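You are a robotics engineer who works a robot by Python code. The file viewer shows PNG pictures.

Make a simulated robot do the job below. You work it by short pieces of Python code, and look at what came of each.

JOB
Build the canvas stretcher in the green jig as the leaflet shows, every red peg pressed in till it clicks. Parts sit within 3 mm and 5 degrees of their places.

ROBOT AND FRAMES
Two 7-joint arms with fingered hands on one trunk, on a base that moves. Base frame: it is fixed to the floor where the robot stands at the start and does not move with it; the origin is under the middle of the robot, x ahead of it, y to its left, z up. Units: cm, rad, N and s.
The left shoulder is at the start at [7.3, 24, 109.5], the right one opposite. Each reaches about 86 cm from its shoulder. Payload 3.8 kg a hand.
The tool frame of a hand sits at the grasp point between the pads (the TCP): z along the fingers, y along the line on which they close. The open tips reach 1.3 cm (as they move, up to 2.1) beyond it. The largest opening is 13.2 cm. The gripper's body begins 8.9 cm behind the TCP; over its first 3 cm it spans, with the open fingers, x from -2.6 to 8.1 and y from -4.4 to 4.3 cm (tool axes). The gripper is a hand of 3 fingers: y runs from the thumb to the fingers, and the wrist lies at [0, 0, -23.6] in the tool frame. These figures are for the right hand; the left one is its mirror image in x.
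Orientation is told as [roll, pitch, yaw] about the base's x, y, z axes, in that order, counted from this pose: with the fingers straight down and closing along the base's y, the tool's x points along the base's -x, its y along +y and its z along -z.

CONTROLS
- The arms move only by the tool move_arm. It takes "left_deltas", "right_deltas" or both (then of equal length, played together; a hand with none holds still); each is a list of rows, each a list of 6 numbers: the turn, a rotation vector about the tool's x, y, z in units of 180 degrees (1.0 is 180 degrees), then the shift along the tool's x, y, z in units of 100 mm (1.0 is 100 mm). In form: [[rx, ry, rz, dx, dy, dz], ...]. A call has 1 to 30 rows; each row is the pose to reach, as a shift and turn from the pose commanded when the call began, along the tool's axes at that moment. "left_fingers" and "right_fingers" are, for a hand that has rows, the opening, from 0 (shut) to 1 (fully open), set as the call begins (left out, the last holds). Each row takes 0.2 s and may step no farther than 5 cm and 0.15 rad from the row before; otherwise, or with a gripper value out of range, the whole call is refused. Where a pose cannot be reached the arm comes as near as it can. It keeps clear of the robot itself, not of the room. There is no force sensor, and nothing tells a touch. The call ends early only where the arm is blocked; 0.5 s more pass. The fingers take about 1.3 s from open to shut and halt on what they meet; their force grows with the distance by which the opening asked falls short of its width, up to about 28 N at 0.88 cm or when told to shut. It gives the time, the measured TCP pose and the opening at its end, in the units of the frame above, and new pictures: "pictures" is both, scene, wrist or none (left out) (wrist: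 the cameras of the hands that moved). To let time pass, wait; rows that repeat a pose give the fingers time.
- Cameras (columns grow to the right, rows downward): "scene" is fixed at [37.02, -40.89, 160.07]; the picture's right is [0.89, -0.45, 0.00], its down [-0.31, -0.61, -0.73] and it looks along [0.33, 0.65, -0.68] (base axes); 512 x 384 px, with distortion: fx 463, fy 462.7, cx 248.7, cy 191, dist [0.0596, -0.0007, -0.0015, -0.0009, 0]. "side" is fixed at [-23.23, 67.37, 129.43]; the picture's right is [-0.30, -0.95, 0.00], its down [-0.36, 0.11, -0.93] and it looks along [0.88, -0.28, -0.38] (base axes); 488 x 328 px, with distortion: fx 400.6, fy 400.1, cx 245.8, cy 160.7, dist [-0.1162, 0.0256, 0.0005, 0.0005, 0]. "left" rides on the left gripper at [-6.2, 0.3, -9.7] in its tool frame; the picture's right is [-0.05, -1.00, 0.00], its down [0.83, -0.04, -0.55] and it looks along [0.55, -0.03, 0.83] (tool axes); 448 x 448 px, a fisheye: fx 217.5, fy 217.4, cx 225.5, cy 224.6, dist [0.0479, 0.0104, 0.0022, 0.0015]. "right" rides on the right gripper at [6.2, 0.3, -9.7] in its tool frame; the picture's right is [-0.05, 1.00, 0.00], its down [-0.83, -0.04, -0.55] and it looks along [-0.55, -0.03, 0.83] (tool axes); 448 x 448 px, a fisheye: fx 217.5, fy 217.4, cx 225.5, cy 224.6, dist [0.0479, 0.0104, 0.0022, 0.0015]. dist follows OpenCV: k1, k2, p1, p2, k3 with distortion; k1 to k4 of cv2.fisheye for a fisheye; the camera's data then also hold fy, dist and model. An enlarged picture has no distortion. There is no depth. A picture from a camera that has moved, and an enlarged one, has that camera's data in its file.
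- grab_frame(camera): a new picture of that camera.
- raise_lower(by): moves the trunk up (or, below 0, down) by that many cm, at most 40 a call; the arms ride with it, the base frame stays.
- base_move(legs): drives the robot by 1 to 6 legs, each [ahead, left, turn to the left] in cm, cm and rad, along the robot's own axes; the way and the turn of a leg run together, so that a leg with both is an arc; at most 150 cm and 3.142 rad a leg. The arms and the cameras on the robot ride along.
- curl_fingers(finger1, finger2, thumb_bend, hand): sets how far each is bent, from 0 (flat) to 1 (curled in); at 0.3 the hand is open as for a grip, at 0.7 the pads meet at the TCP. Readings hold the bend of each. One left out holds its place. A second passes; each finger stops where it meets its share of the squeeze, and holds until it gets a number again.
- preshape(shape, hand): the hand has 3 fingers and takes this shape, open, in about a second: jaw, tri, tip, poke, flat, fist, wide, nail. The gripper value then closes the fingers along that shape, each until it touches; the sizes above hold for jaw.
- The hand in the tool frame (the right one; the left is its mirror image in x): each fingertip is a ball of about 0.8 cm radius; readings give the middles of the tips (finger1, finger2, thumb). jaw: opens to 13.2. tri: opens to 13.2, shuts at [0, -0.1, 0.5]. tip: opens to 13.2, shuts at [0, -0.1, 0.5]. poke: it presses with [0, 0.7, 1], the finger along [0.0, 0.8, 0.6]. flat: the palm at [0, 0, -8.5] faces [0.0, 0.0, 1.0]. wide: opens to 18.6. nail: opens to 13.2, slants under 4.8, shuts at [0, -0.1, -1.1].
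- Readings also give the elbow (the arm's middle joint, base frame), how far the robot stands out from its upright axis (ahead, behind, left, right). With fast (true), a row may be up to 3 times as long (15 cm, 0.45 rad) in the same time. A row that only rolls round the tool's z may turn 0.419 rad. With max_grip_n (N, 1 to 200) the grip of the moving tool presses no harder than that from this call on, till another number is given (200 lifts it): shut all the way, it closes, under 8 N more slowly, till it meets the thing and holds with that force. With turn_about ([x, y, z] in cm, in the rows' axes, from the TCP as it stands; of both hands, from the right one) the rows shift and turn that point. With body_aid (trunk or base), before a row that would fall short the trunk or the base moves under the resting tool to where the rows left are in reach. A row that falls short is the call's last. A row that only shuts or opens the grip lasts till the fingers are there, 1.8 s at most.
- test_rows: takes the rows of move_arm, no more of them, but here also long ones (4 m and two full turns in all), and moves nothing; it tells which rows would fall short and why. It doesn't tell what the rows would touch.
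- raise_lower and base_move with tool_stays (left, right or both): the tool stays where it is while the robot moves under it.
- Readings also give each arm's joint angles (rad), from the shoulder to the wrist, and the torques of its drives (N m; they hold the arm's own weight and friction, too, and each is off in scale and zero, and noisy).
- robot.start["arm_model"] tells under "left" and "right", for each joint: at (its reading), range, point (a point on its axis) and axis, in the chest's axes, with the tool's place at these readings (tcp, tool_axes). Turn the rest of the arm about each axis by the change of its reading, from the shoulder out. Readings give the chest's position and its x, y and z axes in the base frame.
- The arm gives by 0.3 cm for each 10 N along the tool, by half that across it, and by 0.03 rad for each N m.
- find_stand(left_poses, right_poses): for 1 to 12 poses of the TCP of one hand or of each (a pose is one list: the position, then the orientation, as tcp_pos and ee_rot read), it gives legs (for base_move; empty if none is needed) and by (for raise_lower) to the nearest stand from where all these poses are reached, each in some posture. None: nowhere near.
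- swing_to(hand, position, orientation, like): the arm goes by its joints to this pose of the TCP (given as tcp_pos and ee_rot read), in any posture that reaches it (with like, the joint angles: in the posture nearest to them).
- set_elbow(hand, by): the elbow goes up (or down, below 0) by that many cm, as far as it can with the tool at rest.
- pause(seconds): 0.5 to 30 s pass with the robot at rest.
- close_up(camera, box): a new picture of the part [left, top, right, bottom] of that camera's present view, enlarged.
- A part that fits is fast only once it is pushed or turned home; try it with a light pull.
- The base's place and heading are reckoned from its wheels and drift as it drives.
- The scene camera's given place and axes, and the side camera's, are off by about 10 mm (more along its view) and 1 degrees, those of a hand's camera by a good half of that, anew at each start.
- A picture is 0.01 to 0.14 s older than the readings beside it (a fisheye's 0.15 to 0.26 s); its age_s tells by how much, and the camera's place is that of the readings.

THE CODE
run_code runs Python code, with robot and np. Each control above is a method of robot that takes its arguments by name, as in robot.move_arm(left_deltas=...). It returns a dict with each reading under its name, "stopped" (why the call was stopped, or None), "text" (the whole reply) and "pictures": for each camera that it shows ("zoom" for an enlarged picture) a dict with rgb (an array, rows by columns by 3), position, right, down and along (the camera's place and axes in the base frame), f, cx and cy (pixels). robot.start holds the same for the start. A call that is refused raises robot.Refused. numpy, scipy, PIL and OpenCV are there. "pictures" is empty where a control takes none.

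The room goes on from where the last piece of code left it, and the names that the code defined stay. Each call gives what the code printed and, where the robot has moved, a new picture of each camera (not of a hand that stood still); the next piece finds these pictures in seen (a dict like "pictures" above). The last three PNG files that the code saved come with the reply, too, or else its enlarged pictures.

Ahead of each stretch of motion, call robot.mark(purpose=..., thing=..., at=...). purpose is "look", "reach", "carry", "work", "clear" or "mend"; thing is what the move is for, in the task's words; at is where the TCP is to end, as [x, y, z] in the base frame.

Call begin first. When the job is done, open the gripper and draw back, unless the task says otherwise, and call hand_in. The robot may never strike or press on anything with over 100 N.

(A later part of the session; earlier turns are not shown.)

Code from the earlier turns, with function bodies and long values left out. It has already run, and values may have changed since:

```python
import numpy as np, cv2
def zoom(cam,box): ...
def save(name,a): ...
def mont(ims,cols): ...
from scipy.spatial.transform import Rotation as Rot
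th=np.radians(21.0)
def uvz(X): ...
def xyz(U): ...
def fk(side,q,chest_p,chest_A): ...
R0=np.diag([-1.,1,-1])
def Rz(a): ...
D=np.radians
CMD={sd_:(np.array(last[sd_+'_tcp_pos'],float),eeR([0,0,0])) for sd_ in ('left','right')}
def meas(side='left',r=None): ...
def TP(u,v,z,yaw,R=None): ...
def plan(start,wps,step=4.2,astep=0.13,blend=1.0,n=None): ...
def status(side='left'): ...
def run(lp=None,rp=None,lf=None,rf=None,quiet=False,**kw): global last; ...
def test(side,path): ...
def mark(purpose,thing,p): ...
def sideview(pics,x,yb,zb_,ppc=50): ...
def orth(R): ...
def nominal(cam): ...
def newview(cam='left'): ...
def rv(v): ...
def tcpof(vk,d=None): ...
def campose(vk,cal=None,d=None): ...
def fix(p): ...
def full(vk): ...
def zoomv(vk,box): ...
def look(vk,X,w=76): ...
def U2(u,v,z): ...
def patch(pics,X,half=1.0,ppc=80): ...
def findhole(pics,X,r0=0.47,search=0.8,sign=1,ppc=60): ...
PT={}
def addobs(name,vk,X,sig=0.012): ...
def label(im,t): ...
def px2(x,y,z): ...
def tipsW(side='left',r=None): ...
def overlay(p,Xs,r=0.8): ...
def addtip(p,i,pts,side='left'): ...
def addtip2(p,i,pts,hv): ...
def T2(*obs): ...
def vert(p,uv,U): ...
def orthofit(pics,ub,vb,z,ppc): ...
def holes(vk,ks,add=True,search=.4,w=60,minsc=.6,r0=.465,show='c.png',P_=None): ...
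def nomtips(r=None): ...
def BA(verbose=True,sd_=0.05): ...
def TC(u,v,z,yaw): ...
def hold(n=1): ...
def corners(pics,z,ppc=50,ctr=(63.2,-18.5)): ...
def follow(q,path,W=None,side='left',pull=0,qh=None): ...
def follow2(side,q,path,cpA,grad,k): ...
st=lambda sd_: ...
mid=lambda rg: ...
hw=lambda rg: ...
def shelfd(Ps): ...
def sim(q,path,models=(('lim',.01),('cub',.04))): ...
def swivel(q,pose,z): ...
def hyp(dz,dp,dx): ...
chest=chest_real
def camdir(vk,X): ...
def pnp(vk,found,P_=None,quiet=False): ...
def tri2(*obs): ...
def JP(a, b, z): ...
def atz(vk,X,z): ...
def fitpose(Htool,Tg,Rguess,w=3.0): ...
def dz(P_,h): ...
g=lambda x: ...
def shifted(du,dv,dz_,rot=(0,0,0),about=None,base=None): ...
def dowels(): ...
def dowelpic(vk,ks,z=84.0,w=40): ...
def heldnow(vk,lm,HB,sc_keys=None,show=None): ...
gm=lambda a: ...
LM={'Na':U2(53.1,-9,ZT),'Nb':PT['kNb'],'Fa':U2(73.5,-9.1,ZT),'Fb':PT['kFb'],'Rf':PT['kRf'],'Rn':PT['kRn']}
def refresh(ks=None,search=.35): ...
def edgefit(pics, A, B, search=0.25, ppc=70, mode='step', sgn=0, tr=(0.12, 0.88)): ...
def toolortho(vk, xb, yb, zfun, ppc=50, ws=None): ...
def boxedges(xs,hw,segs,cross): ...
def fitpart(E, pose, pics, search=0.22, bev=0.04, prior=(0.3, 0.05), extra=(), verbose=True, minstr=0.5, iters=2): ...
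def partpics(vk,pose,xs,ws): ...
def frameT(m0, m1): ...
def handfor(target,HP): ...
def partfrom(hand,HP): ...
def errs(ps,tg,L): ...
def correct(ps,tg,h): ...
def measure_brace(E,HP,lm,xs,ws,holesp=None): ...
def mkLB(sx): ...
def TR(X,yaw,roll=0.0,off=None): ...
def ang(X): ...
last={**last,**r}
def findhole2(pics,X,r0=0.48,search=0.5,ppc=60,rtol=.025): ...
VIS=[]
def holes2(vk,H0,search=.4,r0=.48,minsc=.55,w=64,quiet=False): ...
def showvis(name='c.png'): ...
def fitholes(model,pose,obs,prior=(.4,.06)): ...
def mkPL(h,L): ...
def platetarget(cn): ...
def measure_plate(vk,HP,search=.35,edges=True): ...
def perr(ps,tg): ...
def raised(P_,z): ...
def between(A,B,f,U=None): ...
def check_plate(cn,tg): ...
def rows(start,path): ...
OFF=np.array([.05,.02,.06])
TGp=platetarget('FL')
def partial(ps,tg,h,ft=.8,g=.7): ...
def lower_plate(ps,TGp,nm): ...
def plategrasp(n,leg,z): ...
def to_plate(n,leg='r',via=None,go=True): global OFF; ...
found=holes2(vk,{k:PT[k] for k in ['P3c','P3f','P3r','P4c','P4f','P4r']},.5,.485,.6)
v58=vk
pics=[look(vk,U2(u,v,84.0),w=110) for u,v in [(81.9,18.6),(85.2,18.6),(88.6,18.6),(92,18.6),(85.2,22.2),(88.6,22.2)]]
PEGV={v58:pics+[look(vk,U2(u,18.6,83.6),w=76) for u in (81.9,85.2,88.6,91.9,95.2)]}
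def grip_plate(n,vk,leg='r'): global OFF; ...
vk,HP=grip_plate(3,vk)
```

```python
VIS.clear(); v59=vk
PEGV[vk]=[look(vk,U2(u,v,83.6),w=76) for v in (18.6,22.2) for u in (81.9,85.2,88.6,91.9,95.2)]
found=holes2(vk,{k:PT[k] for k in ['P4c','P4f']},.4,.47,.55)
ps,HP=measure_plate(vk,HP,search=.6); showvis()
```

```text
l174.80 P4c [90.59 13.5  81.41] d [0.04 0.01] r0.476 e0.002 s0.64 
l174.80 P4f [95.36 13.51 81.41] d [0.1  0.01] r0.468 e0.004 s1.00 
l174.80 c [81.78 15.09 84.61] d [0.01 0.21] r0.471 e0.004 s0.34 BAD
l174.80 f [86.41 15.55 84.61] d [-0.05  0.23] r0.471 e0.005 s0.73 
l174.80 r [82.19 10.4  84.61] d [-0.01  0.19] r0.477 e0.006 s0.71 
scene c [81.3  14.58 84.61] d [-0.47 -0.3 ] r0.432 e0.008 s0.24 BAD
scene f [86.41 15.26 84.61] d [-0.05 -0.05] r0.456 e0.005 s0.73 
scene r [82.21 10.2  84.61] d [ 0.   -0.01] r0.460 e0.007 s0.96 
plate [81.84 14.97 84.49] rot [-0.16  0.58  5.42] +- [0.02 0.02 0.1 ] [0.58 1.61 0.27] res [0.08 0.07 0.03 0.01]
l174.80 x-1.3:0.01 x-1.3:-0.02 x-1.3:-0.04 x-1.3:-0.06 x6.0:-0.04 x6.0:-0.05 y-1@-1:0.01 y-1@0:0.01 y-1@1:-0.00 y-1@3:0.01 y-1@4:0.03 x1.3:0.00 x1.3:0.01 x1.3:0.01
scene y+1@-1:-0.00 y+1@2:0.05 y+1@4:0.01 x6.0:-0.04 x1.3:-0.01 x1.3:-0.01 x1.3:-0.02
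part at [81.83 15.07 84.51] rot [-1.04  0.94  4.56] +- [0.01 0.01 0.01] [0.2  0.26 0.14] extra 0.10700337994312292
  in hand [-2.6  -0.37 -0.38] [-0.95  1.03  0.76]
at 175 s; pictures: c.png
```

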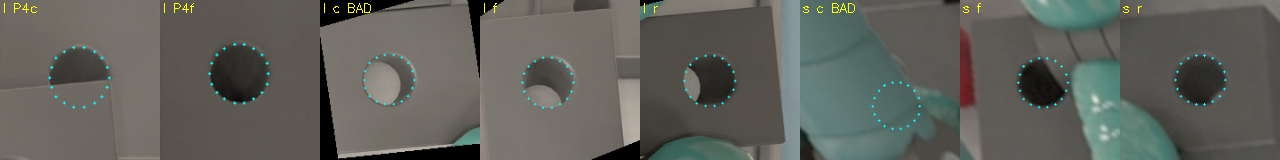

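```python
TG2=TGp
TGp=platetarget('NL')
HP=(np.array([-2.55,-.31,-.45]),rv([D(-.4),D(.5),D(.2)])@np.array([[0,-1,0],[-1,0,.017],[-.017,0,-1.]]))
U_,_,Vt=np.linalg.svd(HP[1]); HP=(HP[0],U_@Vt)
OFF=np.array([0.05,0.03,0.06])
H=handfor(TGp,HP); H=(H[0]-xyz(OFF)[0]+[0,0,1.25],H[1]); print(uvz(H[0]),Rot.from_matrix(Rz(-th)@H[1]@R0.T).as_euler('xyz',degrees=True))
S_=CMD['left']
path=plan(S_,[between(S_,H,.1,(80,10,86.2)),between(S_,H,.6,(64,-3,86.4)),raised(H,86.2),H],blend=1.3,step=3.6); path+=[path[-1]]*3
sim(last['left_joint angles'],path); tt=test('left',path); print(tt,len(path))
if 'every row' in tt:
    mark('carry','corner plate 3',dz(H,-1.25)); run(path); print(last['left_fingertips'])
    VIS.clear(); vk=newview()
    found=holes2(vk,{k:LM[k] for k in ['Nb','NRf','NRr','NRc','Lm','Rm'] if k not in('Nb',)},.4,.47,.6); showvis()
```

```text
NL fit rest [[0.004, 0.004], [-0.001, 0.006], [-0.003, -0.011]] [53.08 -4.43 84.08] -0.34657860969600024
[[52.71 -7.   84.8 ]] [ 0.57 -0.5  89.85]
   lim min dist 7.3 at row 10/16 elbow [ 70.  18. 115.] end elbow [ 70.  16. 114.] q [ 2.28  0.96 -1.46  2.43 -1.36  1.36  2.3 ]
   cub min dist 7.7 at row 10/16 elbow [ 70.  18. 114.] end elbow [ 71.  16. 114.] q [ 2.26  0.95 -1.43  2.43 -1.37  1.38  2.31]
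every row is in reach
left  16
STOPPED time: 178.5
left_tcp_pos: [53.02, 13.86, 86.06]
left_ee_rot: [0.006, -0.014, 1.951]
left_opening: 1.61
left_shape: nail
left_bend: [0.71, 0.71, 0.51]
left_fingertips: [[-1.21, 1.47, -0.89], [1.2, 1.46, -1.02], [-0.04, -2.09, -1.12]]
left_joint angles: [2.33, 1.045, -1.475, 2.421, -1.302, 1.358, 2.22]
left_joint torques: [9.97, 2.14, 4.57, -0.75, 0.01, -0.16, -0.03]
left_elbow: [58.52, 42.6, 115.41]
right_tcp_pos: [55.72, -39.25, 95.85]
right_ee_rot: [0.0, -0.003, 1.208]
right_opening: 13.2
right_shape: jaw
right_bend: [0.3, 0.3, 0.3]
right_fingertips: [[1.23, 7.43, 0.47], [-1.14, 7.39, 0.5], [0.05, -7.47, 0.38]]
right_joint angles: [1.52, 2.306, -0.867, 2.075, 2.11, -1.543, -2.466]
right_joint torques: [2.8, 6.52, 5.03, -2.87, -0.12, 0.01, -0.09]
right_elbow: [26.75, -46.13, 118.87]
left joints allow a turn about the tool's z of: [5.236, -1.047]
trunk travel left (down, up): [-33.8, 14.4]
robot x, y, heading: [21.47, 5.39, -0.001]
stands out: [43.9, 28.0, 43.4, 59.3]
chest position: [26.42, 5.81, 103.72]
chest axes: [[0.8658, 0.001, -0.5004], [-0.0013, 1.0, -0.0001], [0.5004, 0.0007, 0.8658]]
stopped in row 13 (left hand): the arm was blocked; the commanded pose is now the measured one
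Traceback (most recent call last):
  File "code112", line 11, in <module>
    mark('carry','corner plate 3',dz(H,-1.25)); run(path); print(last['left_fingertips'])
                                                ~~~^^^^^^
  File "code13", line 54, in run
    print('STOPPED',r['text']); raise RuntimeError('stopped')
                                ^^^^^^^^^^^^^^^^^^^^^^^^^^^^^
RuntimeError: stopped
at 179 s; pictures: scene, left, side
```

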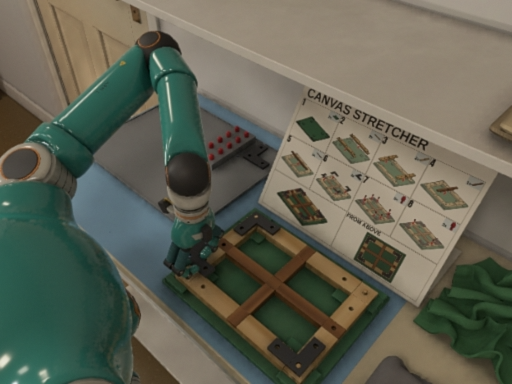

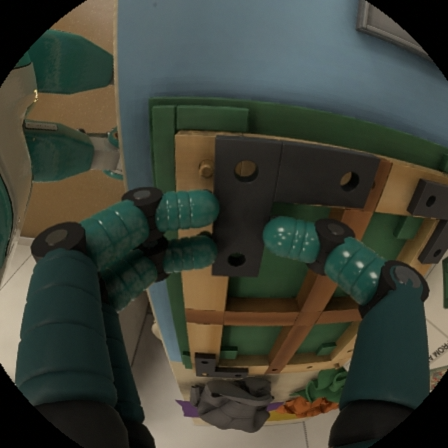

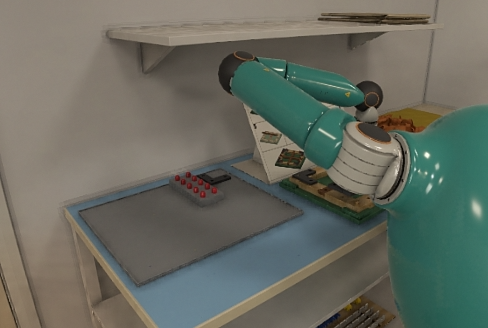

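```python
print([ (j['range']) for j in robot.start['arm_model']['left']['joints']] if 'joints' in robot.start['arm_model']['left'] else robot.start['arm_model']['left'])
print(uvz(last['left_elbow']), uvz(last['left_tcp_pos']))
for i,p in enumerate(path): print(i+1,uvz(p[0])[0].round(1))
a=zoom('side',[190,15,310,96]); b=zoom('scene',[100,0,220,90])
save('c.png',np.hstack([cv2.resize(a['rgb'],(640,432)),cv2.resize(b['rgb'],(576,432))]))
```

```text
{'at': [1.08577, 2.54748, -0.67021, 2.02737, -0.78121, 1.43937, -1.48877], 'range': [[-1.15192, 2.96706], [-0.40143, 2.56563], [-2.56563, 2.56563], [0.03491, 2.51327], [-2.86234, 2.86234], [-2.00713, 2.00713], [-3.00197, 3.00197]], 'point': [[2.0, 17.39, 0.0], [3.8, 23.97, 1.04], [-1.55, 30.34, 5.97], [-11.71, 45.89, 19.12], [-3.04, 47.17, 23.87], [16.33, 45.54, 29.53], [18.55, 45.54, 24.49]], 'axis': [[0.0, -0.9553, -0.2955], [0.4662, -0.2614, 0.8452], [0.5541, -0.6585, -0.5093], [0.251, 0.7155, -0.652], [-0.9567, 0.0808, -0.2795], [0.0745, 0.9967, 0.0333], [-0.4042, -0.0003, 0.9147]], 'slides': [False, False, False, False, False, False, False], 'tcp': [25.88, 45.54, 7.91], 'tool_axes': [[-0.9147, -0.0003, -0.4042], [-0.0004, 1.0, 0.0002], [0.4042, 0.0003, -0.9147]]}
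[[ 69.9   18.8  115.41]] [[54.47 -6.06 86.06]]
1 [80.9 11.2 84.9]
2 [78.9  9.2 86.1]
3 [76.4  7.1 86.2]
4 [73.9  5.  86.3]
5 [71.3  2.9 86.3]
6 [68.7  0.8 86.3]
7 [66.2 -1.2 86.4]
8 [63.5 -3.1 86.4]
9 [60.4 -4.3 86.3]
10 [57.3 -5.4 86.3]
11 [54.3 -6.4 86.1]
12 [53.  -6.9 85.3]
13 [52.7 -7.  84.8]
14 [52.7 -7.  84.8]
15 [52.7 -7.  84.8]
16 [52.7 -7.  84.8]
at 179 s; pictures: c.png
```

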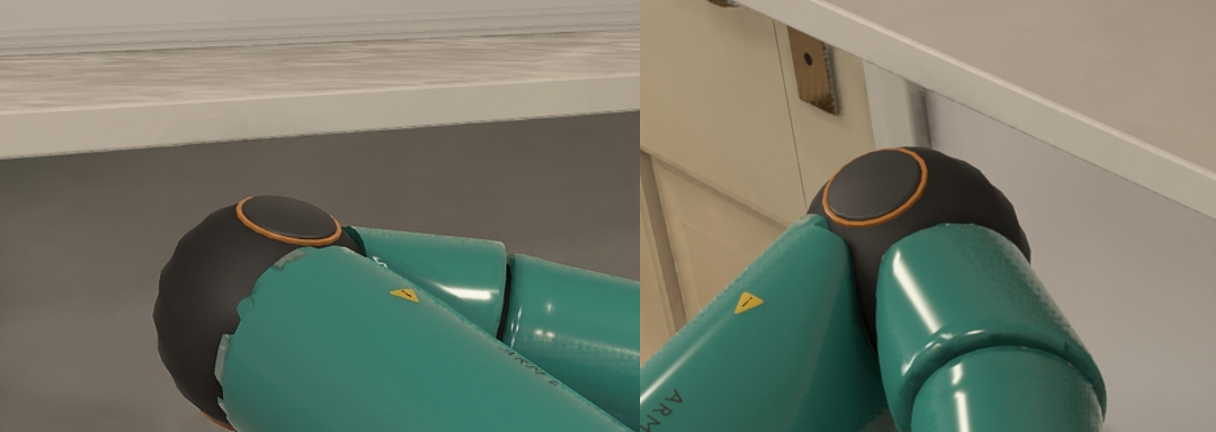

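```python
r=robot.grab_frame(camera='left'); print(r['text'][:1500])
last={**last,**{k:v for k,v in r.items() if k not in('pictures',)}}
print(uvz(last['left_tcp_pos']),uvz(last['left_elbow']))
q=last['left_joint angles']; pp,TT,Ps,As=fk('left',q,*chest()); print(uvz(Ps).round(1))
```

```text
taken
[[54.47 -6.06 86.06]] [[ 69.9   18.8  115.41]]
[[ 34.6  11.6 102.7]
 [ 39.4  16.  104.8]
 [ 48.4  17.8 108. ]
 [ 69.9  18.9 115.4]
 [ 66.5   9.6 114.1]
 [ 54.7  -6.3 109.7]
 [ 54.7  -6.2 104.2]]
at 179 s; pictures: none, as the robot has not moved
```

```python
r=robot.pause(seconds=0.5); print(r['text']); last={**last,**r}
CMD['left']=meas('left')
VIS.clear()
f=holes2('scene',{k:LM[k] for k in ['NRc','NRf','NRr','FLc','FLf','FLr','Rm','Rf','Fb','Lm']},.4,.47,.6); showvis()
```

```text
time: 179.1
left_tcp_pos: [53.03, 13.86, 86.03]
left_ee_rot: [0.008, -0.014, 1.951]
left_opening: 1.61
left_shape: nail
left_bend: [0.71, 0.71, 0.51]
left_fingertips: [[-1.21, 1.47, -0.89], [1.2, 1.46, -1.02], [-0.04, -2.09, -1.12]]
left_joint angles: [2.33, 1.045, -1.477, 2.421, -1.302, 1.356, 2.22]
left_joint torques: [10.24, 2.11, 4.91, -0.77, 0.13, -0.06, -0.02]
left_elbow: [58.52, 42.6, 115.41]
right_tcp_pos: [55.74, -39.26, 95.83]
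right_ee_rot: [0.0, -0.003, 1.208]
right_opening: 13.2
right_shape: jaw
right_bend: [0.3, 0.3, 0.3]
right_fingertips: [[1.23, 7.43, 0.47], [-1.14, 7.39, 0.5], [0.05, -7.47, 0.38]]
right_joint angles: [1.52, 2.304, -0.867, 2.075, 2.108, -1.543, -2.466]
right_joint torques: [2.8, 6.43, 5.35, -2.91, -0.07, -0.08, -0.08]
right_elbow: [26.75, -46.13, 118.87]
trunk travel left (down, up): [-33.8, 14.4]
robot x, y, heading: [21.46, 5.39, -0.001]
stands out: [43.9, 28.0, 43.4, 59.3]
chest position: [26.43, 5.8, 103.72]
chest axes: [[0.8657, 0.0012, -0.5005], [-0.0014, 1.0, 0.0], [0.5005, 0.0007, 0.8657]]
scene NRc [ 53.03 -32.77  84.08] d [ 0. -0.] r0.474 e0.006 s0.78 
scene NRf [ 53.06 -28.07  84.08] d [-0. -0.] r0.475 e0.003 s0.88 
scene NRr [ 57.75 -32.8   84.08] d [ 0. -0.] r0.473 e0.004 s0.88 
scene FLc [73.44 -4.53 84.08] d [-0. -0.] r0.487 e0.003 s0.83 
scene FLf [73.43 -9.23 84.08] d [ 0. -0.] r0.470 e0.005 s0.97 
scene FLr [68.72 -4.54 84.08] d [0.01 0.  ] r0.470 e0.003 s0.96 
scene Rm [ 63.19 -32.9   83.28] d [ 0. -0.] r0.466 e0.003 s0.87 
scene Rf [ 68.7  -32.93  83.28] d [-0.01  0.  ] r0.466 e0.003 s1.00 
scene Fb [ 73.44 -28.21  83.28] d [0.   0.01] r0.465 e0.003 s1.00 
scene Lm [63.24 -4.46 83.28] d [-0.  0.] r0.464 e0.004 s0.95
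at 179 s; pictures: scene, side, c.png
```

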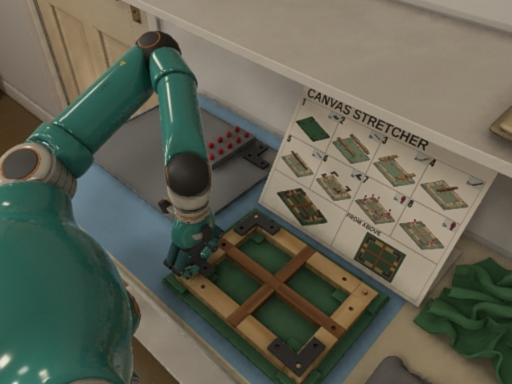

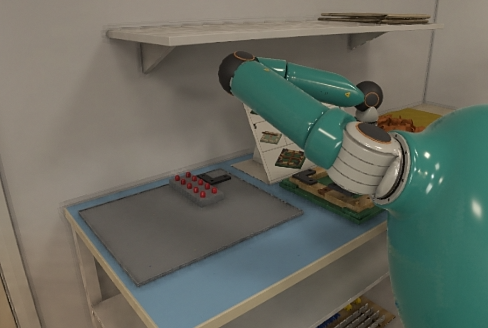

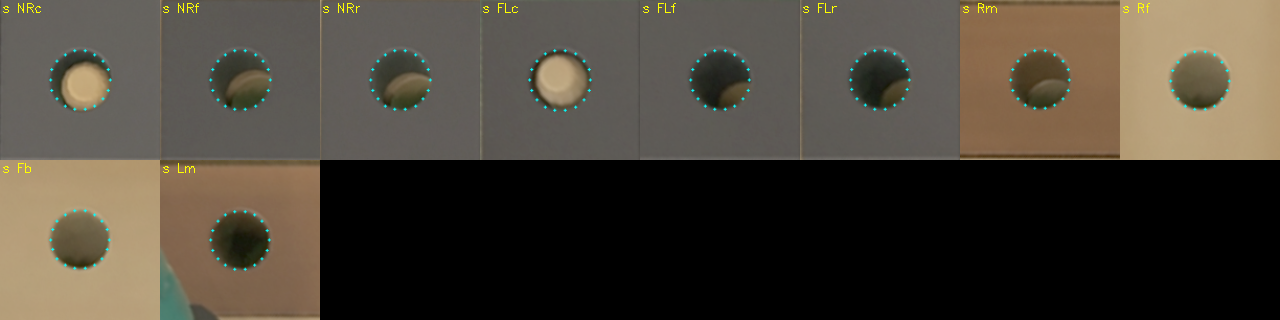

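```python
path=plan(CMD['left'],[raised(H,85.6),H],n=5,blend=1.0)
print(robot.test_rows(left_deltas=rows(CMD['left'],path))['text'])
sim(last['left_joint angles'],path)
mark('mend','corner plate 3 (elbow lower under the shelf)',CMD['left'])
r=robot.set_elbow(hand='left',by=-4); last={**last,**r}; print(r['stopped']); status(); print(last['left_joint torques'],uvz(last['left_elbow']))
```

```text
every row is in reach
left fingertips at the last pose, as now bent (base frame): [[49.9, 13.0, 85.9], [50.8, 10.8, 85.8], [53.7, 13.2, 85.9]]
   lim min dist 6.9 at row 0/5 elbow [ 70.  18. 115.] end elbow [ 70.  16. 115.] q [ 2.31  0.97 -1.48  2.43 -1.35  1.34  2.3 ]
   cub min dist 6.9 at row 0/5 elbow [ 70.  18. 115.] end elbow [ 70.  16. 115.] q [ 2.3   0.96 -1.47  2.43 -1.35  1.34  2.3 ]
None
t180.0 left uvz [54.47 -6.11 85.98] rpy [ 0.46 -0.8  90.78] cmd-meas [0.   0.04 0.05] open 1.61 elbow [ 71.  19. 112.] q [ 2.16  1.02 -1.31  2.42 -1.34  1.49  2.25] chest [26.39, 5.83, 103.9] stopped None
[11.11, 2.22, 4.93, -0.46, 0.21, -0.08, 0.01] [[ 70.76  18.82 111.74]]
at 180 s; pictures: scene, side
```

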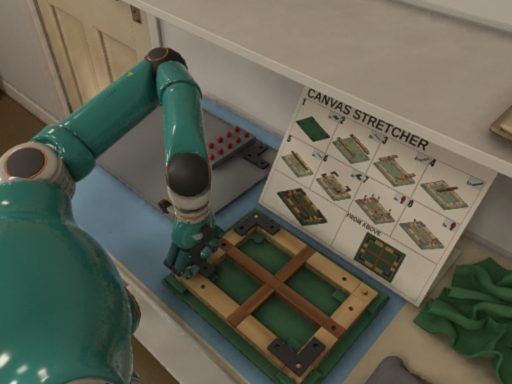

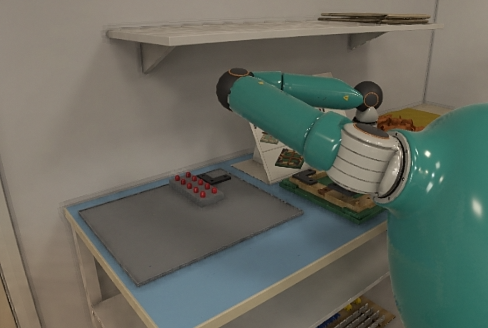

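```python
mark('carry','corner plate 3',dz(H,-1.25))
path=plan(CMD['left'],[raised(H,85.7),H],n=5,blend=1.0); path+=[path[-1]]
run(path); print(last['left_joint torques'],uvz(last['left_elbow']),last['left_fingertips'])
VIS.clear(); vk=newview()
found=holes2(vk,{k:LM[k] for k in ['NRf','NRr','NRc','Lm','Rm','FLc','FLf','FLr','Fb','Rf']},.5,.47,.6); showvis()
```

```text
t181.2 left uvz [52.75 -6.95 84.8 ] rpy [ 0.74 -0.4  90.04] cmd-meas [-0.05 -0.06 -0.  ] open 1.61 elbow [ 71.  17. 111.] q [ 2.16  0.95 -1.32  2.44 -1.38  1.46  2.32] chest [26.4, 5.84, 103.89] stopped None
[10.51, 2.98, 5.0, 0.04, 0.11, -0.18, -0.07] [[ 71.12  16.74 111.23]] [[-1.21, 1.47, -0.89], [1.2, 1.46, -1.02], [-0.04, -2.09, -1.12]]
l181.20 NRf [ 53.07 -28.05  84.08] d [0.01 0.02] r0.465 e0.006 s0.93 
l181.20 NRr [ 57.74 -32.79  84.08] d [-0.01  0.01] r0.469 e0.005 s0.90 
l181.20 NRc [ 53.05 -32.7   84.08] d [0.02 0.06] r0.455 e0.005 s0.58 BAD
l181.20 Lm [63.25 -4.46 83.28] d [0.01 0.  ] r0.455 e0.003 s0.83 
l181.20 Rm [ 63.18 -32.89  83.28] d [-0.  0.] r0.460 e0.002 s0.86 
l181.20 Fb [ 73.77 -28.49  83.28] d [ 0.33 -0.27] r0.482 e0.007 s0.37 BAD
l181.20 Rf [ 68.7  -32.93  83.28] d [-0. -0.] r0.459 e0.005 s0.98
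at 181 s; pictures: scene, left, side, c.png
```

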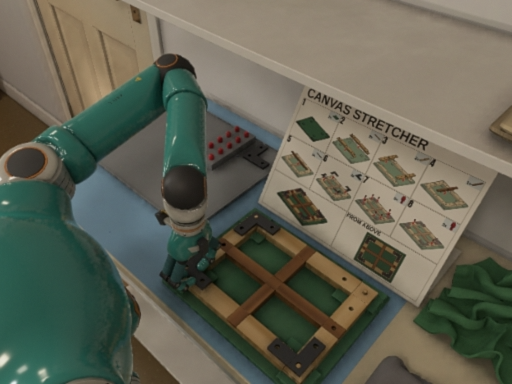

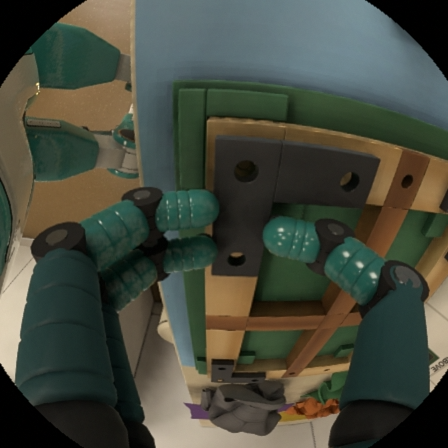

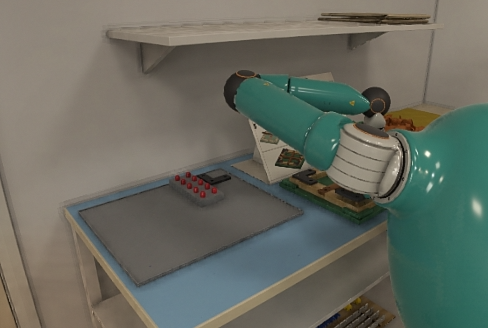

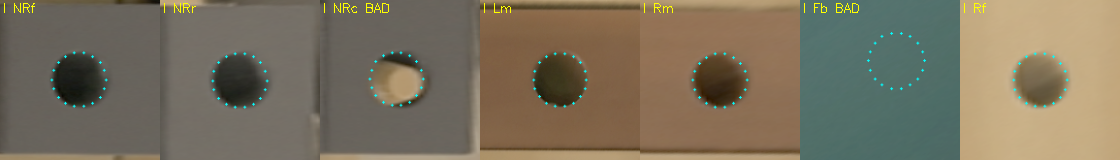

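```python
pnp(vk,found,LM); VIS.clear()
ps,HP=measure_plate(vk,HP,search=.5); perr(ps,TGp); showvis()
```

```text
pnp l181.20 res {'NRf': 0.006, 'NRr': 0.005, 'Lm': 0.002, 'Rm': 0.002, 'Rf': 0.002} 
   true [52.74 -6.95 84.81] true-cmd [0.03 0.05 0.01] rot [-0.08  0.17  0.22]
l181.20 c [53.07 -4.36 85.27] d [0.01 0.04] r0.485 e0.006 s0.48 BAD
l181.20 f [57.76 -4.35 85.26] d [0.01 0.06] r0.468 e0.007 s0.68 
l181.20 r [53.05 -9.05 85.28] d [0.   0.05] r0.478 e0.005 s0.76 
scene c [53.07 -4.37 85.27] d [0.02 0.03] r0.476 e0.006 s0.44 BAD
scene f [57.22 -4.94 85.26] d [-0.53 -0.53] r0.462 e0.012 s0.39 BAD
scene r [53.05 -9.05 85.28] d [0.01 0.05] r0.465 e0.008 s0.74 
plate [53.04 -4.35 85.29] rot [ 0.07 -0.04  0.12] +- [0.03 0.02 0.1 ] [0.81 1.49 0.41] res [0. 0. 0.]
l181.20 x-1.3:0.01 x-1.3:0.01 x-1.3:0.00 x-1.3:-0.00 x6.0:0.00 x6.0:-0.00 y-1@-1:0.00 y-1@0:0.01 y-1@1:0.00 y-1@3:-0.01 y-1@4:0.00 x1.3:-0.00 x1.3:0.01 x1.3:-0.05
scene y+1@1:0.03 y+1@4:-0.00 x6.0:0.04 x1.3:0.00 x1.3:0.01 x1.3:0.05
part at [53.08 -4.35 85.25] rot [-0.26  0.27 -0.25] +- [0.01 0.01 0.03] [0.21 0.46 0.09] extra 0.014142890336242608
  in hand [-2.61 -0.33 -0.42] [-0.11  0.18  0.12]
  errors {'c': [-0.0, 0.08, 1.17], 'f': [-0.0, 0.09, 1.15], 'r': [0.01, 0.08, 1.19]} rot [-0.26  0.28  0.1 ]
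at 181 s; pictures: c.png
```

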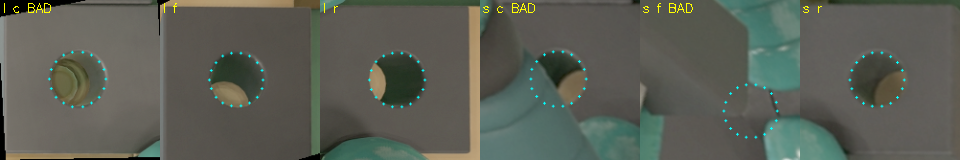

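```python
lower_plate(ps,TGp,'corner plate 3 onto the near-left dowel'); print(last['left_fingertips'])
VIS.clear(); vk=newview()
found=holes2(vk,{k:LM[k] for k in ['NRf','NRr','Lm','Rm','Rf']},.5,.47,.6,quiet=True); pnp(vk,found,LM)
ps,HP=measure_plate(vk,HP,search=.3); perr(ps,TGp); showvis()
```

```text
t183.1 left uvz [52.69 -7.01 83.53] rpy [ 0.4  -0.63 89.98] cmd-meas [ 0.02 -0.05  0.02] open 1.61 elbow [ 71.  16. 110.] q [ 2.14  0.93 -1.35  2.44 -1.43  1.46  2.33] chest [26.38, 5.82, 103.89] stopped None
[[-1.21, 1.47, -0.89], [1.2, 1.46, -1.02], [-0.04, -2.09, -1.12]]
pnp l183.10 res {'NRf': 0.011, 'NRr': 0.008, 'Lm': 0.002, 'Rm': 0.005, 'Rf': 0.005} 
   true [52.72 -6.98 83.62] true-cmd [0.01 0.08 0.07] rot [-0.05  0.08  0.25]
l183.10 c [53.05 -4.39 84.07] d [ 0.   -0.01] r0.473 e0.005 s0.77 
l183.10 f [57.77 -4.4  84.07] d [ 0.02 -0.  ] r0.468 e0.007 s0.95 
l183.10 r [53.02 -9.12 84.07] d [-0.   -0.04] r0.480 e0.004 s0.97 
scene c [53.04 -4.37 84.07] d [-0.01  0.  ] r0.485 e0.003 s0.52 BAD
scene f [57.95 -4.71 84.07] d [ 0.2  -0.31] r0.442 e0.012 s0.22 BAD
scene r [53.02 -9.09 84.07] d [-0.   -0.02] r0.471 e0.006 s0.80 
plate [53.05 -4.39 84.07] rot [-0.2  -0.3  -0.26] +- [0.01 0.01 0.05] [0.44 0.7  0.18] res [0.01 0.01 0.01 0.01]
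l183.10 x-1.3:0.01 x-1.3:0.01 x-1.3:0.00 x-1.3:-0.00 x6.0:0.01 x6.0:0.00 y-1@-1:-0.00 y-1@0:0.00 y-1@1:-0.01 y-1@3:-0.01 y-1@4:0.00 x1.3:0.01 x1.3:-0.04 x1.3:-0.04
scene y+1@2:-0.05 x1.3:-0.01 x1.3:0.02 x1.3:0.05
part at [53.05 -4.39 84.09] rot [ 0.06 -0.01 -0.23] +- [0.01 0.01 0.03] [0.19 0.36 0.09] extra 0.0167210974542229
  in hand [-2.6  -0.33 -0.44] [-0.02 -0.08 -0.09]
  errors {'c': [-0.03, 0.04, 0.02], 'f': [-0.03, 0.05, 0.02], 'r': [-0.02, 0.04, 0.01]} rot [ 0.06 -0.01  0.12]
at 183 s; pictures: scene, left, side, c.png
```

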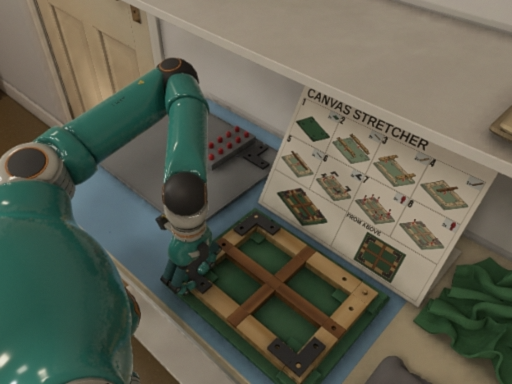

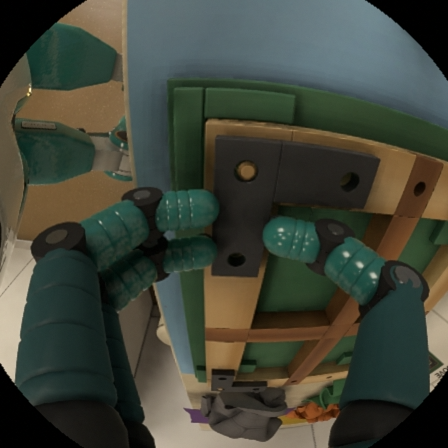

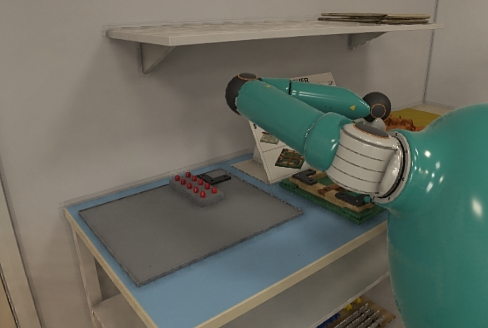

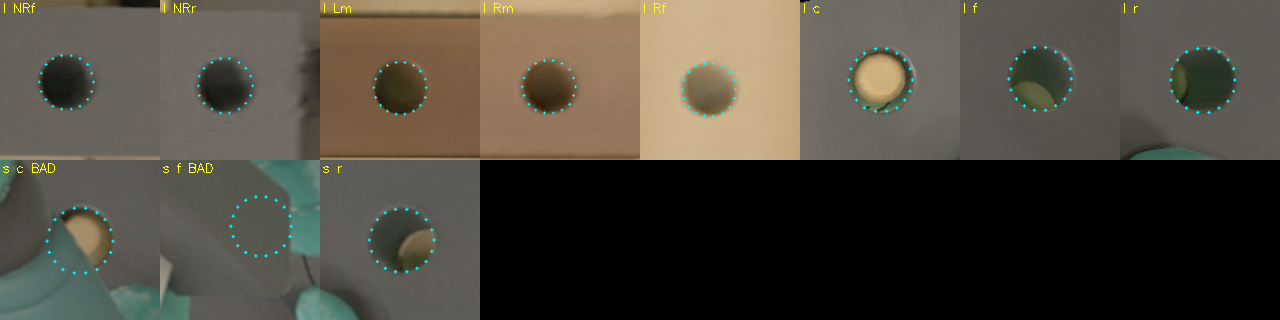

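```python
mark('clear','corner plate 3',raised(CMD['left'],86.0))
run(hold(2),lf=0.28,quiet=True); print(last['left_opening'])
TG3=TGp
S_=CMD['left']; OFF=np.array([0.07,0.04,0.06]); X,yw=plategrasp(4,'r',82.2); Gp=TR(X,yw,1.0); Gp=(Gp[0]+Gp[1]@[0,.2,0],Gp[1])
wp=[raised(S_,85.9),between(S_,Gp,.3,(64,-3,86)),between(S_,Gp,.7,(80,6.5,85.8)),raised(Gp,84.8),Gp]
path=plan(S_,wp,blend=1.2,step=3.6); path+=[path[-1]]*2; sim(last['left_joint angles'],path); tt=test('left',path); print(tt,len(path))
for p in path: print(uvz(p[0])[0].round(1),end=' ')
if 'every row' in tt:
    mark('reach','corner plate 4',dz(Gp,-1.4)); run(path)
    VIS.clear(); f=check_plate('NL',TG3)
    vk=newview(); found=holes2(vk,{k:PT[k] for k in ['P4c','P4f','P4r']},.5,.47,.6); showvis()
```

```text
3.69
   lim min dist 10.7 at row 1/17 elbow [ 71.  19. 111.] end elbow [ 68.  31. 108.] q [ 1.88  1.36 -1.35  1.39 -1.42  1.51  0.82]
   cub min dist 10.6 at row 1/17 elbow [ 71.  19. 112.] end elbow [ 68.  31. 108.] q [ 1.89  1.36 -1.36  1.39 -1.42  1.5   0.82]
every row is in reach
left  17
[53. -7. 85.] [55.4 -6.1 85.9] [58.7 -4.9 86. ] [62.  -3.7 86. ] [65.2 -2.3 86. ] [68.2 -0.5 85.9] [71.2  1.3 85.9] [74.2  3.1 85.9] [77.2  4.8 85.8] [80.2  6.5 85.7] [83.4  8.  85.5] [86.6  9.3 85.2] [89.5 10.6 84.6] [90.2 10.9 83. ] [90.3 10.9 82.1] [90.3 10.9 82.1] [90.3 10.9 82.1] t188.1 left uvz [90.41 11.07 82.08] rpy [ 0.8  -0.11 89.98] cmd-meas [-0.13 -0.18  0.06] open 3.7 elbow [ 68.  31. 108.] q [ 1.9   1.37 -1.37  1.39 -1.42  1.5   0.81] chest [26.56, 5.8, 103.67] stopped None
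scene c [53.08 -4.35 84.08] d [0.   0.08] r0.476 e0.004 s0.76 
scene f [57.78 -4.36 84.08] d [0.   0.09] r0.471 e0.005 s0.90 
scene r [53.07 -9.05 84.08] d [0.02 0.08] r0.474 e0.004 s0.89 
l188.10 P4c [90.51 13.44 81.41] d [-0.04 -0.05] r0.480 e0.003 s0.83 
l188.10 P4f [95.24 13.45 81.41] d [-0.01 -0.04] r0.472 e0.004 s0.98 
l188.10 P4r [90.51  8.73 81.41] d [-0.04 -0.06] r0.473 e0.003 s0.96
at 188 s; pictures: scene, left, side, c.png
```

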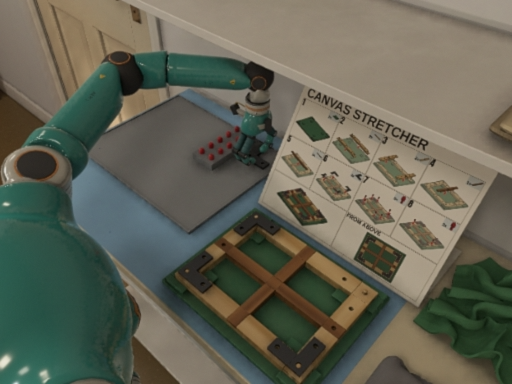

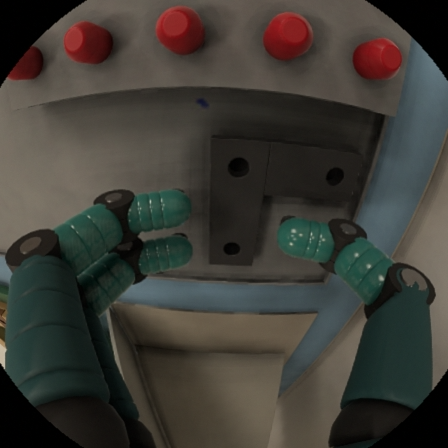

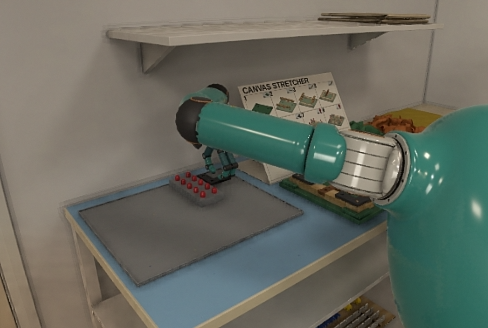

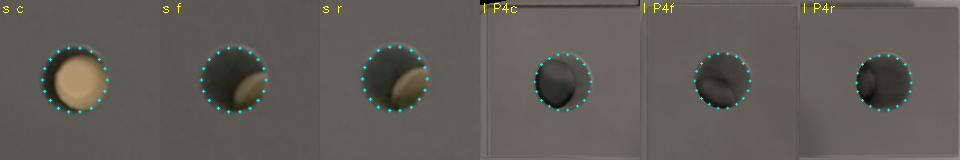

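```python
pnp(vk,found); v60=vk
PEGV[vk]=[look(vk,U2(u,18.6,83.6),w=76) for u in (81.9,85.2,88.6,91.9,95.2)]
vk,HP=grip_plate(4,vk); print(HP)
v61=vk; PEGV[vk]=[look(vk,U2(u,v,83.6),w=76) for v in (18.6,22.2) for u in (81.9,85.2,88.6,91.9,95.2)]
VIS.clear(); ps,HP=measure_plate(vk,HP,search=.6); showvis()
```

```text
pnp l188.10 res {'P4c': 0.005, 'P4f': 0.004, 'P4r': 0.003} 
   true [90.45 11.1  82.04] true-cmd [ 0.18  0.21 -0.1 ] rot [ 0.08 -0.13 -0.08]
t191.5 left uvz [90.2  10.94 80.93] rpy [ 0.69  0.   89.98] cmd-meas [-0.03 -0.22 -0.21] open 1.82 elbow [ 68.  31. 107.] q [ 1.88  1.36 -1.37  1.39 -1.42  1.48  0.82] chest [26.54, 5.79, 103.67] stopped None
[[-1.25, 1.66, -1.14], [1.23, 1.58, -1.1], [-0.04, -2.04, -1.23]]
t193.0 left uvz [90.19 10.87 83.95] rpy [ 0.69 -0.11 89.98] cmd-meas [-0.01 -0.15 -0.03] open 1.67 elbow [ 68.  31. 108.] q [ 1.93  1.37 -1.35  1.39 -1.41  1.54  0.82] chest [26.56, 5.8, 103.67] stopped None
[[-1.25, 1.66, -1.14], [1.17, 1.52, -1.12], [0.03, -2.08, -1.1]]
(array([-2.61, -0.35, -0.66]), array([[-0.  , -1.  , -0.  ],
       [-1.  ,  0.  ,  0.01],
       [-0.01,  0.  , -1.  ]]))
l193.00 c [90.46 13.55 84.61] d [-0.08  0.06] r0.456 e0.002 s0.24 BAD
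l193.00 f [94.93 13.62 84.61] d [-0.32  0.13] r0.442 e0.004 s0.61 
l193.00 r [90.45  8.94 84.61] d [-0.1   0.16] r0.458 e0.007 s0.65 
scene c [90.33 13.24 84.61] d [-0.21 -0.24] r0.440 e0.008 s0.40 BAD
scene f [94.79 13.08 84.61] d [-0.46 -0.41] r0.430 e0.006 s0.71 
scene r [90.32  8.52 84.61] d [-0.23 -0.26] r0.448 e0.009 s0.90 
plate [90.5  13.42 84.32] rot [-0.67  1.6   0.34] +- [0.01 0.02 0.13] [0.93 2.07 0.18] res [0.04 0.05 0.01 0.01]
l193.00 x-1.3:0.00 x-1.3:-0.01 x-1.3:-0.02 x-1.3:-0.03 x6.0:-0.00 x6.0:-0.01 y-1@-1:0.00 y-1@0:0.01 y-1@1:-0.00 y-1@3:0.01 y-1@4:0.02 x1.3:0.01 x1.3:0.01 x1.3:-0.00
scene y+1@2:0.01 y+1@4:0.03 x6.0:0.01 x6.0:-0.01 x1.3:-0.01 x1.3:-0.01
part at [90.5  13.47 84.36] rot [-0.71  2.18 -0.3 ] +- [0.01 0.02 0.03] [0.19 0.38 0.15] extra 0.06817424979106335
  in hand [-2.6  -0.31 -0.41] [-2.18  0.7   0.4 ]
at 193 s; pictures: scene, left, side, c.png
```

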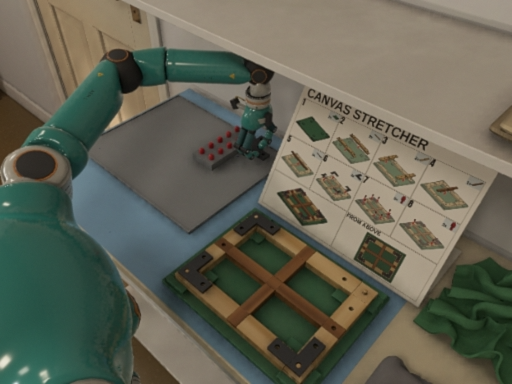

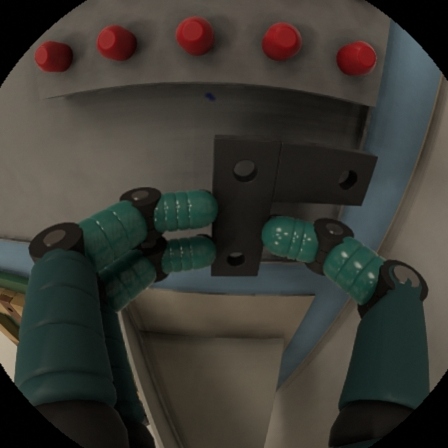

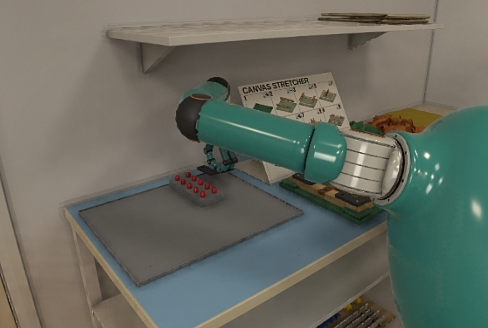

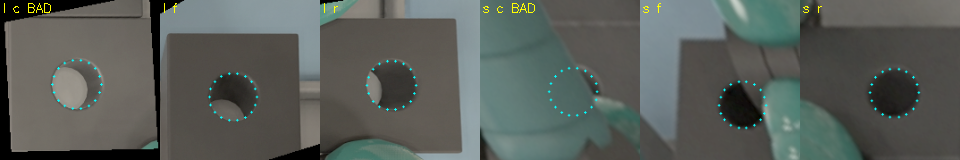

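```python
a=zoomv(vk,[180,170,330,290]); save('c.png',cv2.resize(a['rgb'],(900,720)))
TGp=platetarget('FR'); OFF=np.array([0.1,0.03,0.0])
H=handfor(TGp,HP); H=(H[0]-xyz(OFF)[0]+[0,0,1.3],H[1]); print(uvz(H[0]),Rot.from_matrix(Rz(-th)@H[1]@R0.T).as_euler('xyz',degrees=True))
S_=CMD['left']
wp=[between(S_,H,.03,(87.5,9.5,86.0)),TR(U2(76,2,86.4),50,1),TR(U2(69,-11,86.4),0,1),TR(U2(69.5,-22,86.4),-55,1),raised(H,86.2),H]
path=plan(S_,wp,blend=1.3,step=3.2,astep=.125); path+=[path[-1]]*3
sim(last['left_joint angles'],path); tt=test('left',path); print(tt,len(path))
for p in path:
    pl=partfrom(p,HP); c=uvz(np.array([pl[0]+pl[1]@np.array(x) for x in ([6,1.3,0],[6,-1.3,0],[-1.3,1.3,0],[1.3,-6,0],[-1.3,-6,0])]))
    print(uvz(p[0])[0].round(1), 'cam',uvz(p[0]+p[1]@np.array([-8.1,0,-9.7]))[0].round(1),'plate umax',c[np.argmax(c[:,0])].round(1))
```

```text
FR fit rest [[0.001, -0.012], [0.011, 0.019], [-0.012, -0.007]] [ 73.42 -32.92  84.08] -180.04704011169707
[[ 73.61 -30.35  84.92]] [ -1.49  -0.81 -89.76]
   lim min dist 11.9 at row 5/31 elbow [ 68.  31. 110.] end elbow [ 67.  -1. 107.] q [ 2.19  0.37 -1.33  0.96 -1.46  1.6  -1.71]
   cub min dist 11.9 at row 5/31 elbow [ 68.  31. 110.] end elbow [ 67.  -1. 108.] q [ 2.2   0.38 -1.37  0.96 -1.43  1.58 -1.71]
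every row is in reach
left  31
[89.  10.2 84.8] cam [89.5 18.3 94.5] plate umax [95.5 13.8 84.9]
[86.7  8.9 86. ] cam [87.9 17.  95.6] plate umax [93.5 11.9 86.1]
[84.3  7.4 86.1] cam [86.6 15.2 95.8] plate umax [91.4  9.6 86.2]
[82.   5.9 86.2] cam [85.1 13.4 95.9] plate umax [89.3  7.2 86.3]
[79.6  4.4 86.3] cam [83.7 11.4 96. ] plate umax [87.   4.7 86.4]
[77.3  2.9 86.4] cam [82.2  9.3 96. ] plate umax [84.7  2.3 86.5]
[75.5  1.2 86.4] cam [81.2  7.  96.1] plate umax [82.8 -0.3 86.5]
[74.5 -0.6 86.4] cam [80.8  4.5 96.1] plate umax [81.5 -3.  86.5]
[73.5 -2.4 86.4] cam [80.4  1.8 96.1] plate umax [80.2 -5.6 86.5]
[72.5 -4.3 86.4] cam [79.9 -0.9 96.1] plate umax [78.8 -8.2 86.5]
[71.6 -6.1 86.4] cam [79.3 -3.6 96.1] plate umax [ 77.3 -10.8  86.5]
[70.6 -7.9 86.4] cam [78.5 -6.4 96.1] plate umax [ 75.7 -13.3  86.5]
[69.6 -9.7 86.4] cam [77.7 -9.2 96.1] plate umax [ 74.  -15.7  86.5]
[ 69.  -11.4  86.4] cam [ 77.1 -11.9  96.1] plate umax [ 72.9 -10.6  86.8]
[ 69.  -12.9  86.4] cam [ 77.  -14.3  96.1] plate umax [ 73.  -12.5  86.8]
[ 69.  -14.3  86.4] cam [ 76.8 -16.7  96.1] plate umax [ 73.1 -14.4  86.8]
[ 69.1 -15.7  86.4] cam [ 76.5 -19.   96.1] plate umax [ 73.1 -16.3  86.8]
[ 69.2 -17.1  86.4] cam [ 76.1 -21.3  96.1] plate umax [ 73.  -18.2  86.8]
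[ 69.2 -18.5  86.4] cam [ 75.6 -23.5  96.1] plate umax [ 72.9 -20.1  86.8]
[ 69.3 -19.9  86.4] cam [ 75.  -25.7  96.1] plate umax [ 72.8 -21.9  86.8]
[ 69.4 -21.3  86.4] cam [ 74.3 -27.7  96.1] plate umax [ 72.6 -23.7  86.8]
[ 69.8 -22.8  86.4] cam [ 74.  -29.8  96.1] plate umax [ 72.7 -25.6  86.8]
[ 70.6 -24.5  86.3] cam [ 74.  -31.9  96.1] plate umax [ 73.2 -27.6  86.8]
[ 71.5 -26.2  86.3] cam [ 74.  -33.8  96. ] plate umax [ 73.6 -29.6  86.7]
[ 72.3 -27.8  86.3] cam [ 74.  -35.7  96. ] plate umax [ 74.  -31.5  86.7]
[ 73.2 -29.5  86.2] cam [ 73.9 -37.4  95.9] plate umax [ 74.4 -33.3  86.6]
[ 73.5 -30.2  85.4] cam [ 73.9 -38.2  95.3] plate umax [ 74.6 -34.1  85.9]
[ 73.6 -30.4  84.9] cam [ 73.9 -38.3  94.7] plate umax [ 74.6 -26.9  85.4]
[ 73.6 -30.4  84.9] cam [ 73.9 -38.3  94.7] plate umax [ 74.6 -26.9  85.4]
[ 73.6 -30.4  84.9] cam [ 73.9 -38.3  94.7] plate umax [ 74.6 -26.9  85.4]
[ 73.6 -30.4  84.9] cam [ 73.9 -38.3  94.7] plate umax [ 74.6 -26.9  85.4]
at 193 s; pictures: scene, side, c.png
```

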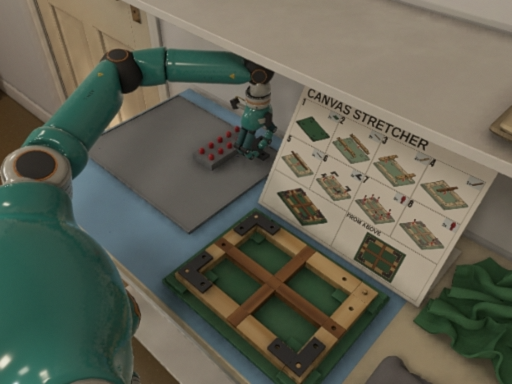

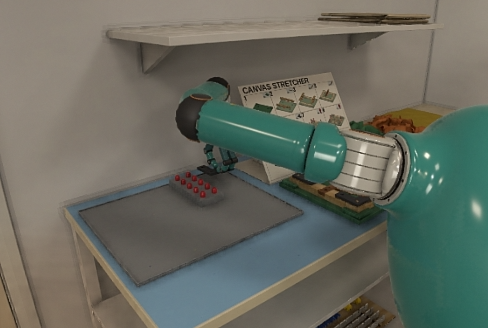

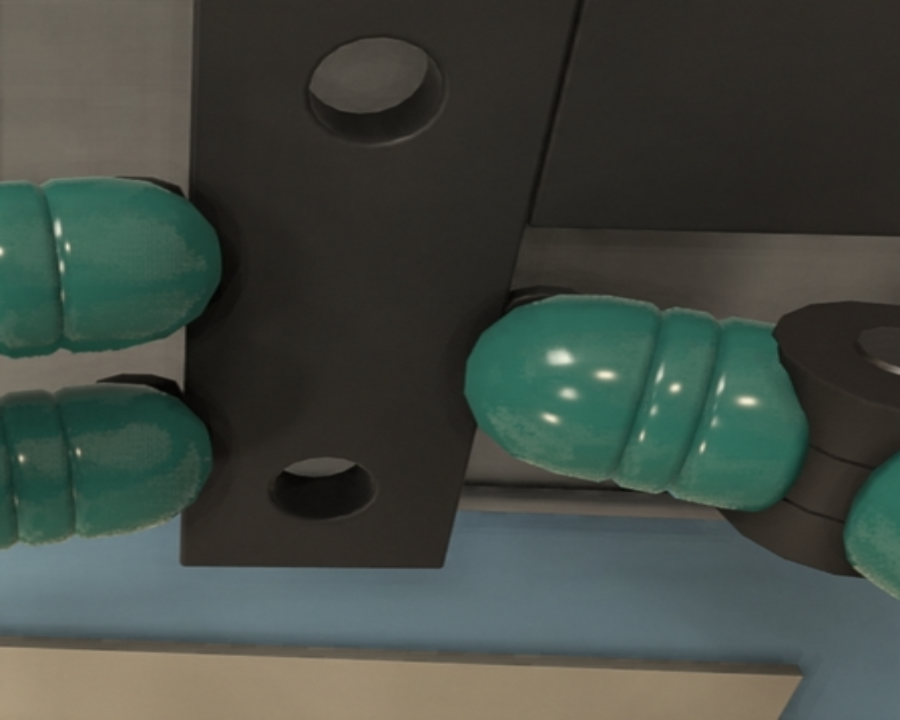

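```python
wp=[between(S_,H,.03,(87.0,10.3,86.0)),TR(U2(73.5,6,86.4),48,1),TR(U2(69,-10,86.4),-5,1),TR(U2(70,-22,86.4),-58,0),raised(H,86.2),H]
path=plan(S_,wp,blend=1.3,step=3.2,astep=.125); path+=[path[-1]]*3
sim(last['left_joint angles'],path); tt=test('left',path); print(tt,len(path))
for p in path[:12]:
    pl=partfrom(p,HP); c=uvz(np.array([pl[0]+pl[1]@np.array(x) for x in ([6,1.3,0],[6,-1.3,0],[-1.3,1.3,0],[1.3,-6,0],[-1.3,-6,0])]))
    print(uvz(p[0])[0].round(1),c[np.argmax(c[:,0])].round(1),c[np.argmin(c[:,1])].round(1))
if 'every row' in tt:
    mark('carry','corner plate 4',dz(H,-1.3)); run(path); print(last['left_fingertips'])
    VIS.clear(); vk=newview()
    found=holes2(vk,{k:LM[k] for k in ['FLc','FLf','FLr','Lm','Rm','NLc','NLf','NLr','NRf','NRr']},.5,.47,.6); showvis()
```

```text
lim min dist 11.5 at row 6/31 elbow [ 66.  34. 110.] end elbow [ 67.  -1. 107.] q [ 2.18  0.37 -1.33  0.96 -1.47  1.6  -1.71]
   cub min dist 11.5 at row 6/31 elbow [ 66.  34. 110.] end elbow [ 67.  -1. 108.] q [ 2.2   0.38 -1.36  0.96 -1.44  1.58 -1.71]
every row is in reach
left  31
[88.9 10.5 84.8] [95.3 14.2 84.9] [90.3  7.1 85.2]
[86.3 10.  85.9] [93.  13.1 86.1] [87.4  6.5 86.4]
[83.6  9.2 86.1] [90.7 11.4 86.2] [84.3  5.5 86.5]
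[81.   8.4 86.2] [88.3  9.7 86.3] [81.3  4.7 86.6]
[78.4  7.6 86.3] [85.8  8.  86.4] [78.2  3.8 86.7]
[75.8  6.7 86.3] [83.2  6.2 86.5] [75.1  3.  86.8]
[73.6  5.6 86.4] [80.9  4.2 86.5] [72.5  2.1 86.8]
[72.8  3.7 86.4] [79.8  1.4 86.5] [77.8 -0.3 86.6]
[72.2  1.6 86.4] [78.9 -1.6 86.5] [76.7 -3.  86.6]
[71.6 -0.6 86.4] [77.8 -4.5 86.5] [75.5 -5.7 86.6]
[71.  -2.7 86.4] [76.7 -7.4 86.5] [74.2 -8.2 86.6]
[70.4 -4.8 86.4] [ 75.5 -10.2  86.5] [ 72.9 -10.7  86.6]
t199.4 left uvz [ 73.68 -30.37  85.02] rpy [ -1.49  -0.86 -89.7 ] cmd-meas [-0.07  0.02 -0.1 ] open 1.64 elbow [ 67.  -1. 107.] q [ 2.16  0.36 -1.28  0.95 -1.51  1.62 -1.72] chest [26.43, 5.76, 103.73] stopped None
[[-1.24, 1.61, -1.03], [1.22, 1.6, -1.03], [0.07, -2.0, -1.14]]
l199.40 FLc [73.35 -4.22 84.08] d [-0.09  0.31] r0.488 e0.005 s0.71 
l199.40 FLf [73.36 -8.99 84.08] d [-0.07  0.24] r0.491 e0.007 s0.95 
l199.40 FLr [68.6  -4.25 84.08] d [-0.11  0.29] r0.482 e0.005 s0.96 
l199.40 Lm [63.06 -4.18 83.28] d [-0.18  0.29] r0.480 e0.003 s0.81 
l199.40 Rm [ 63.03 -32.9   83.28] d [-0.15 -0.  ] r0.483 e0.005 s0.83 
l199.40 NLc [53.29 -4.35 84.08] d [ 0.2 -0. ] r0.451 e0.014 s0.24 BAD
l199.40 NLf [57.54 -4.02 84.08] d [-0.24  0.34] r0.490 e0.005 s0.87 
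l199.40 NLr [53.04 -8.61 84.08] d [-0.03  0.44] r0.442 e0.008 s0.34 BAD
at 199 s; pictures: scene, left, side, c.png
```

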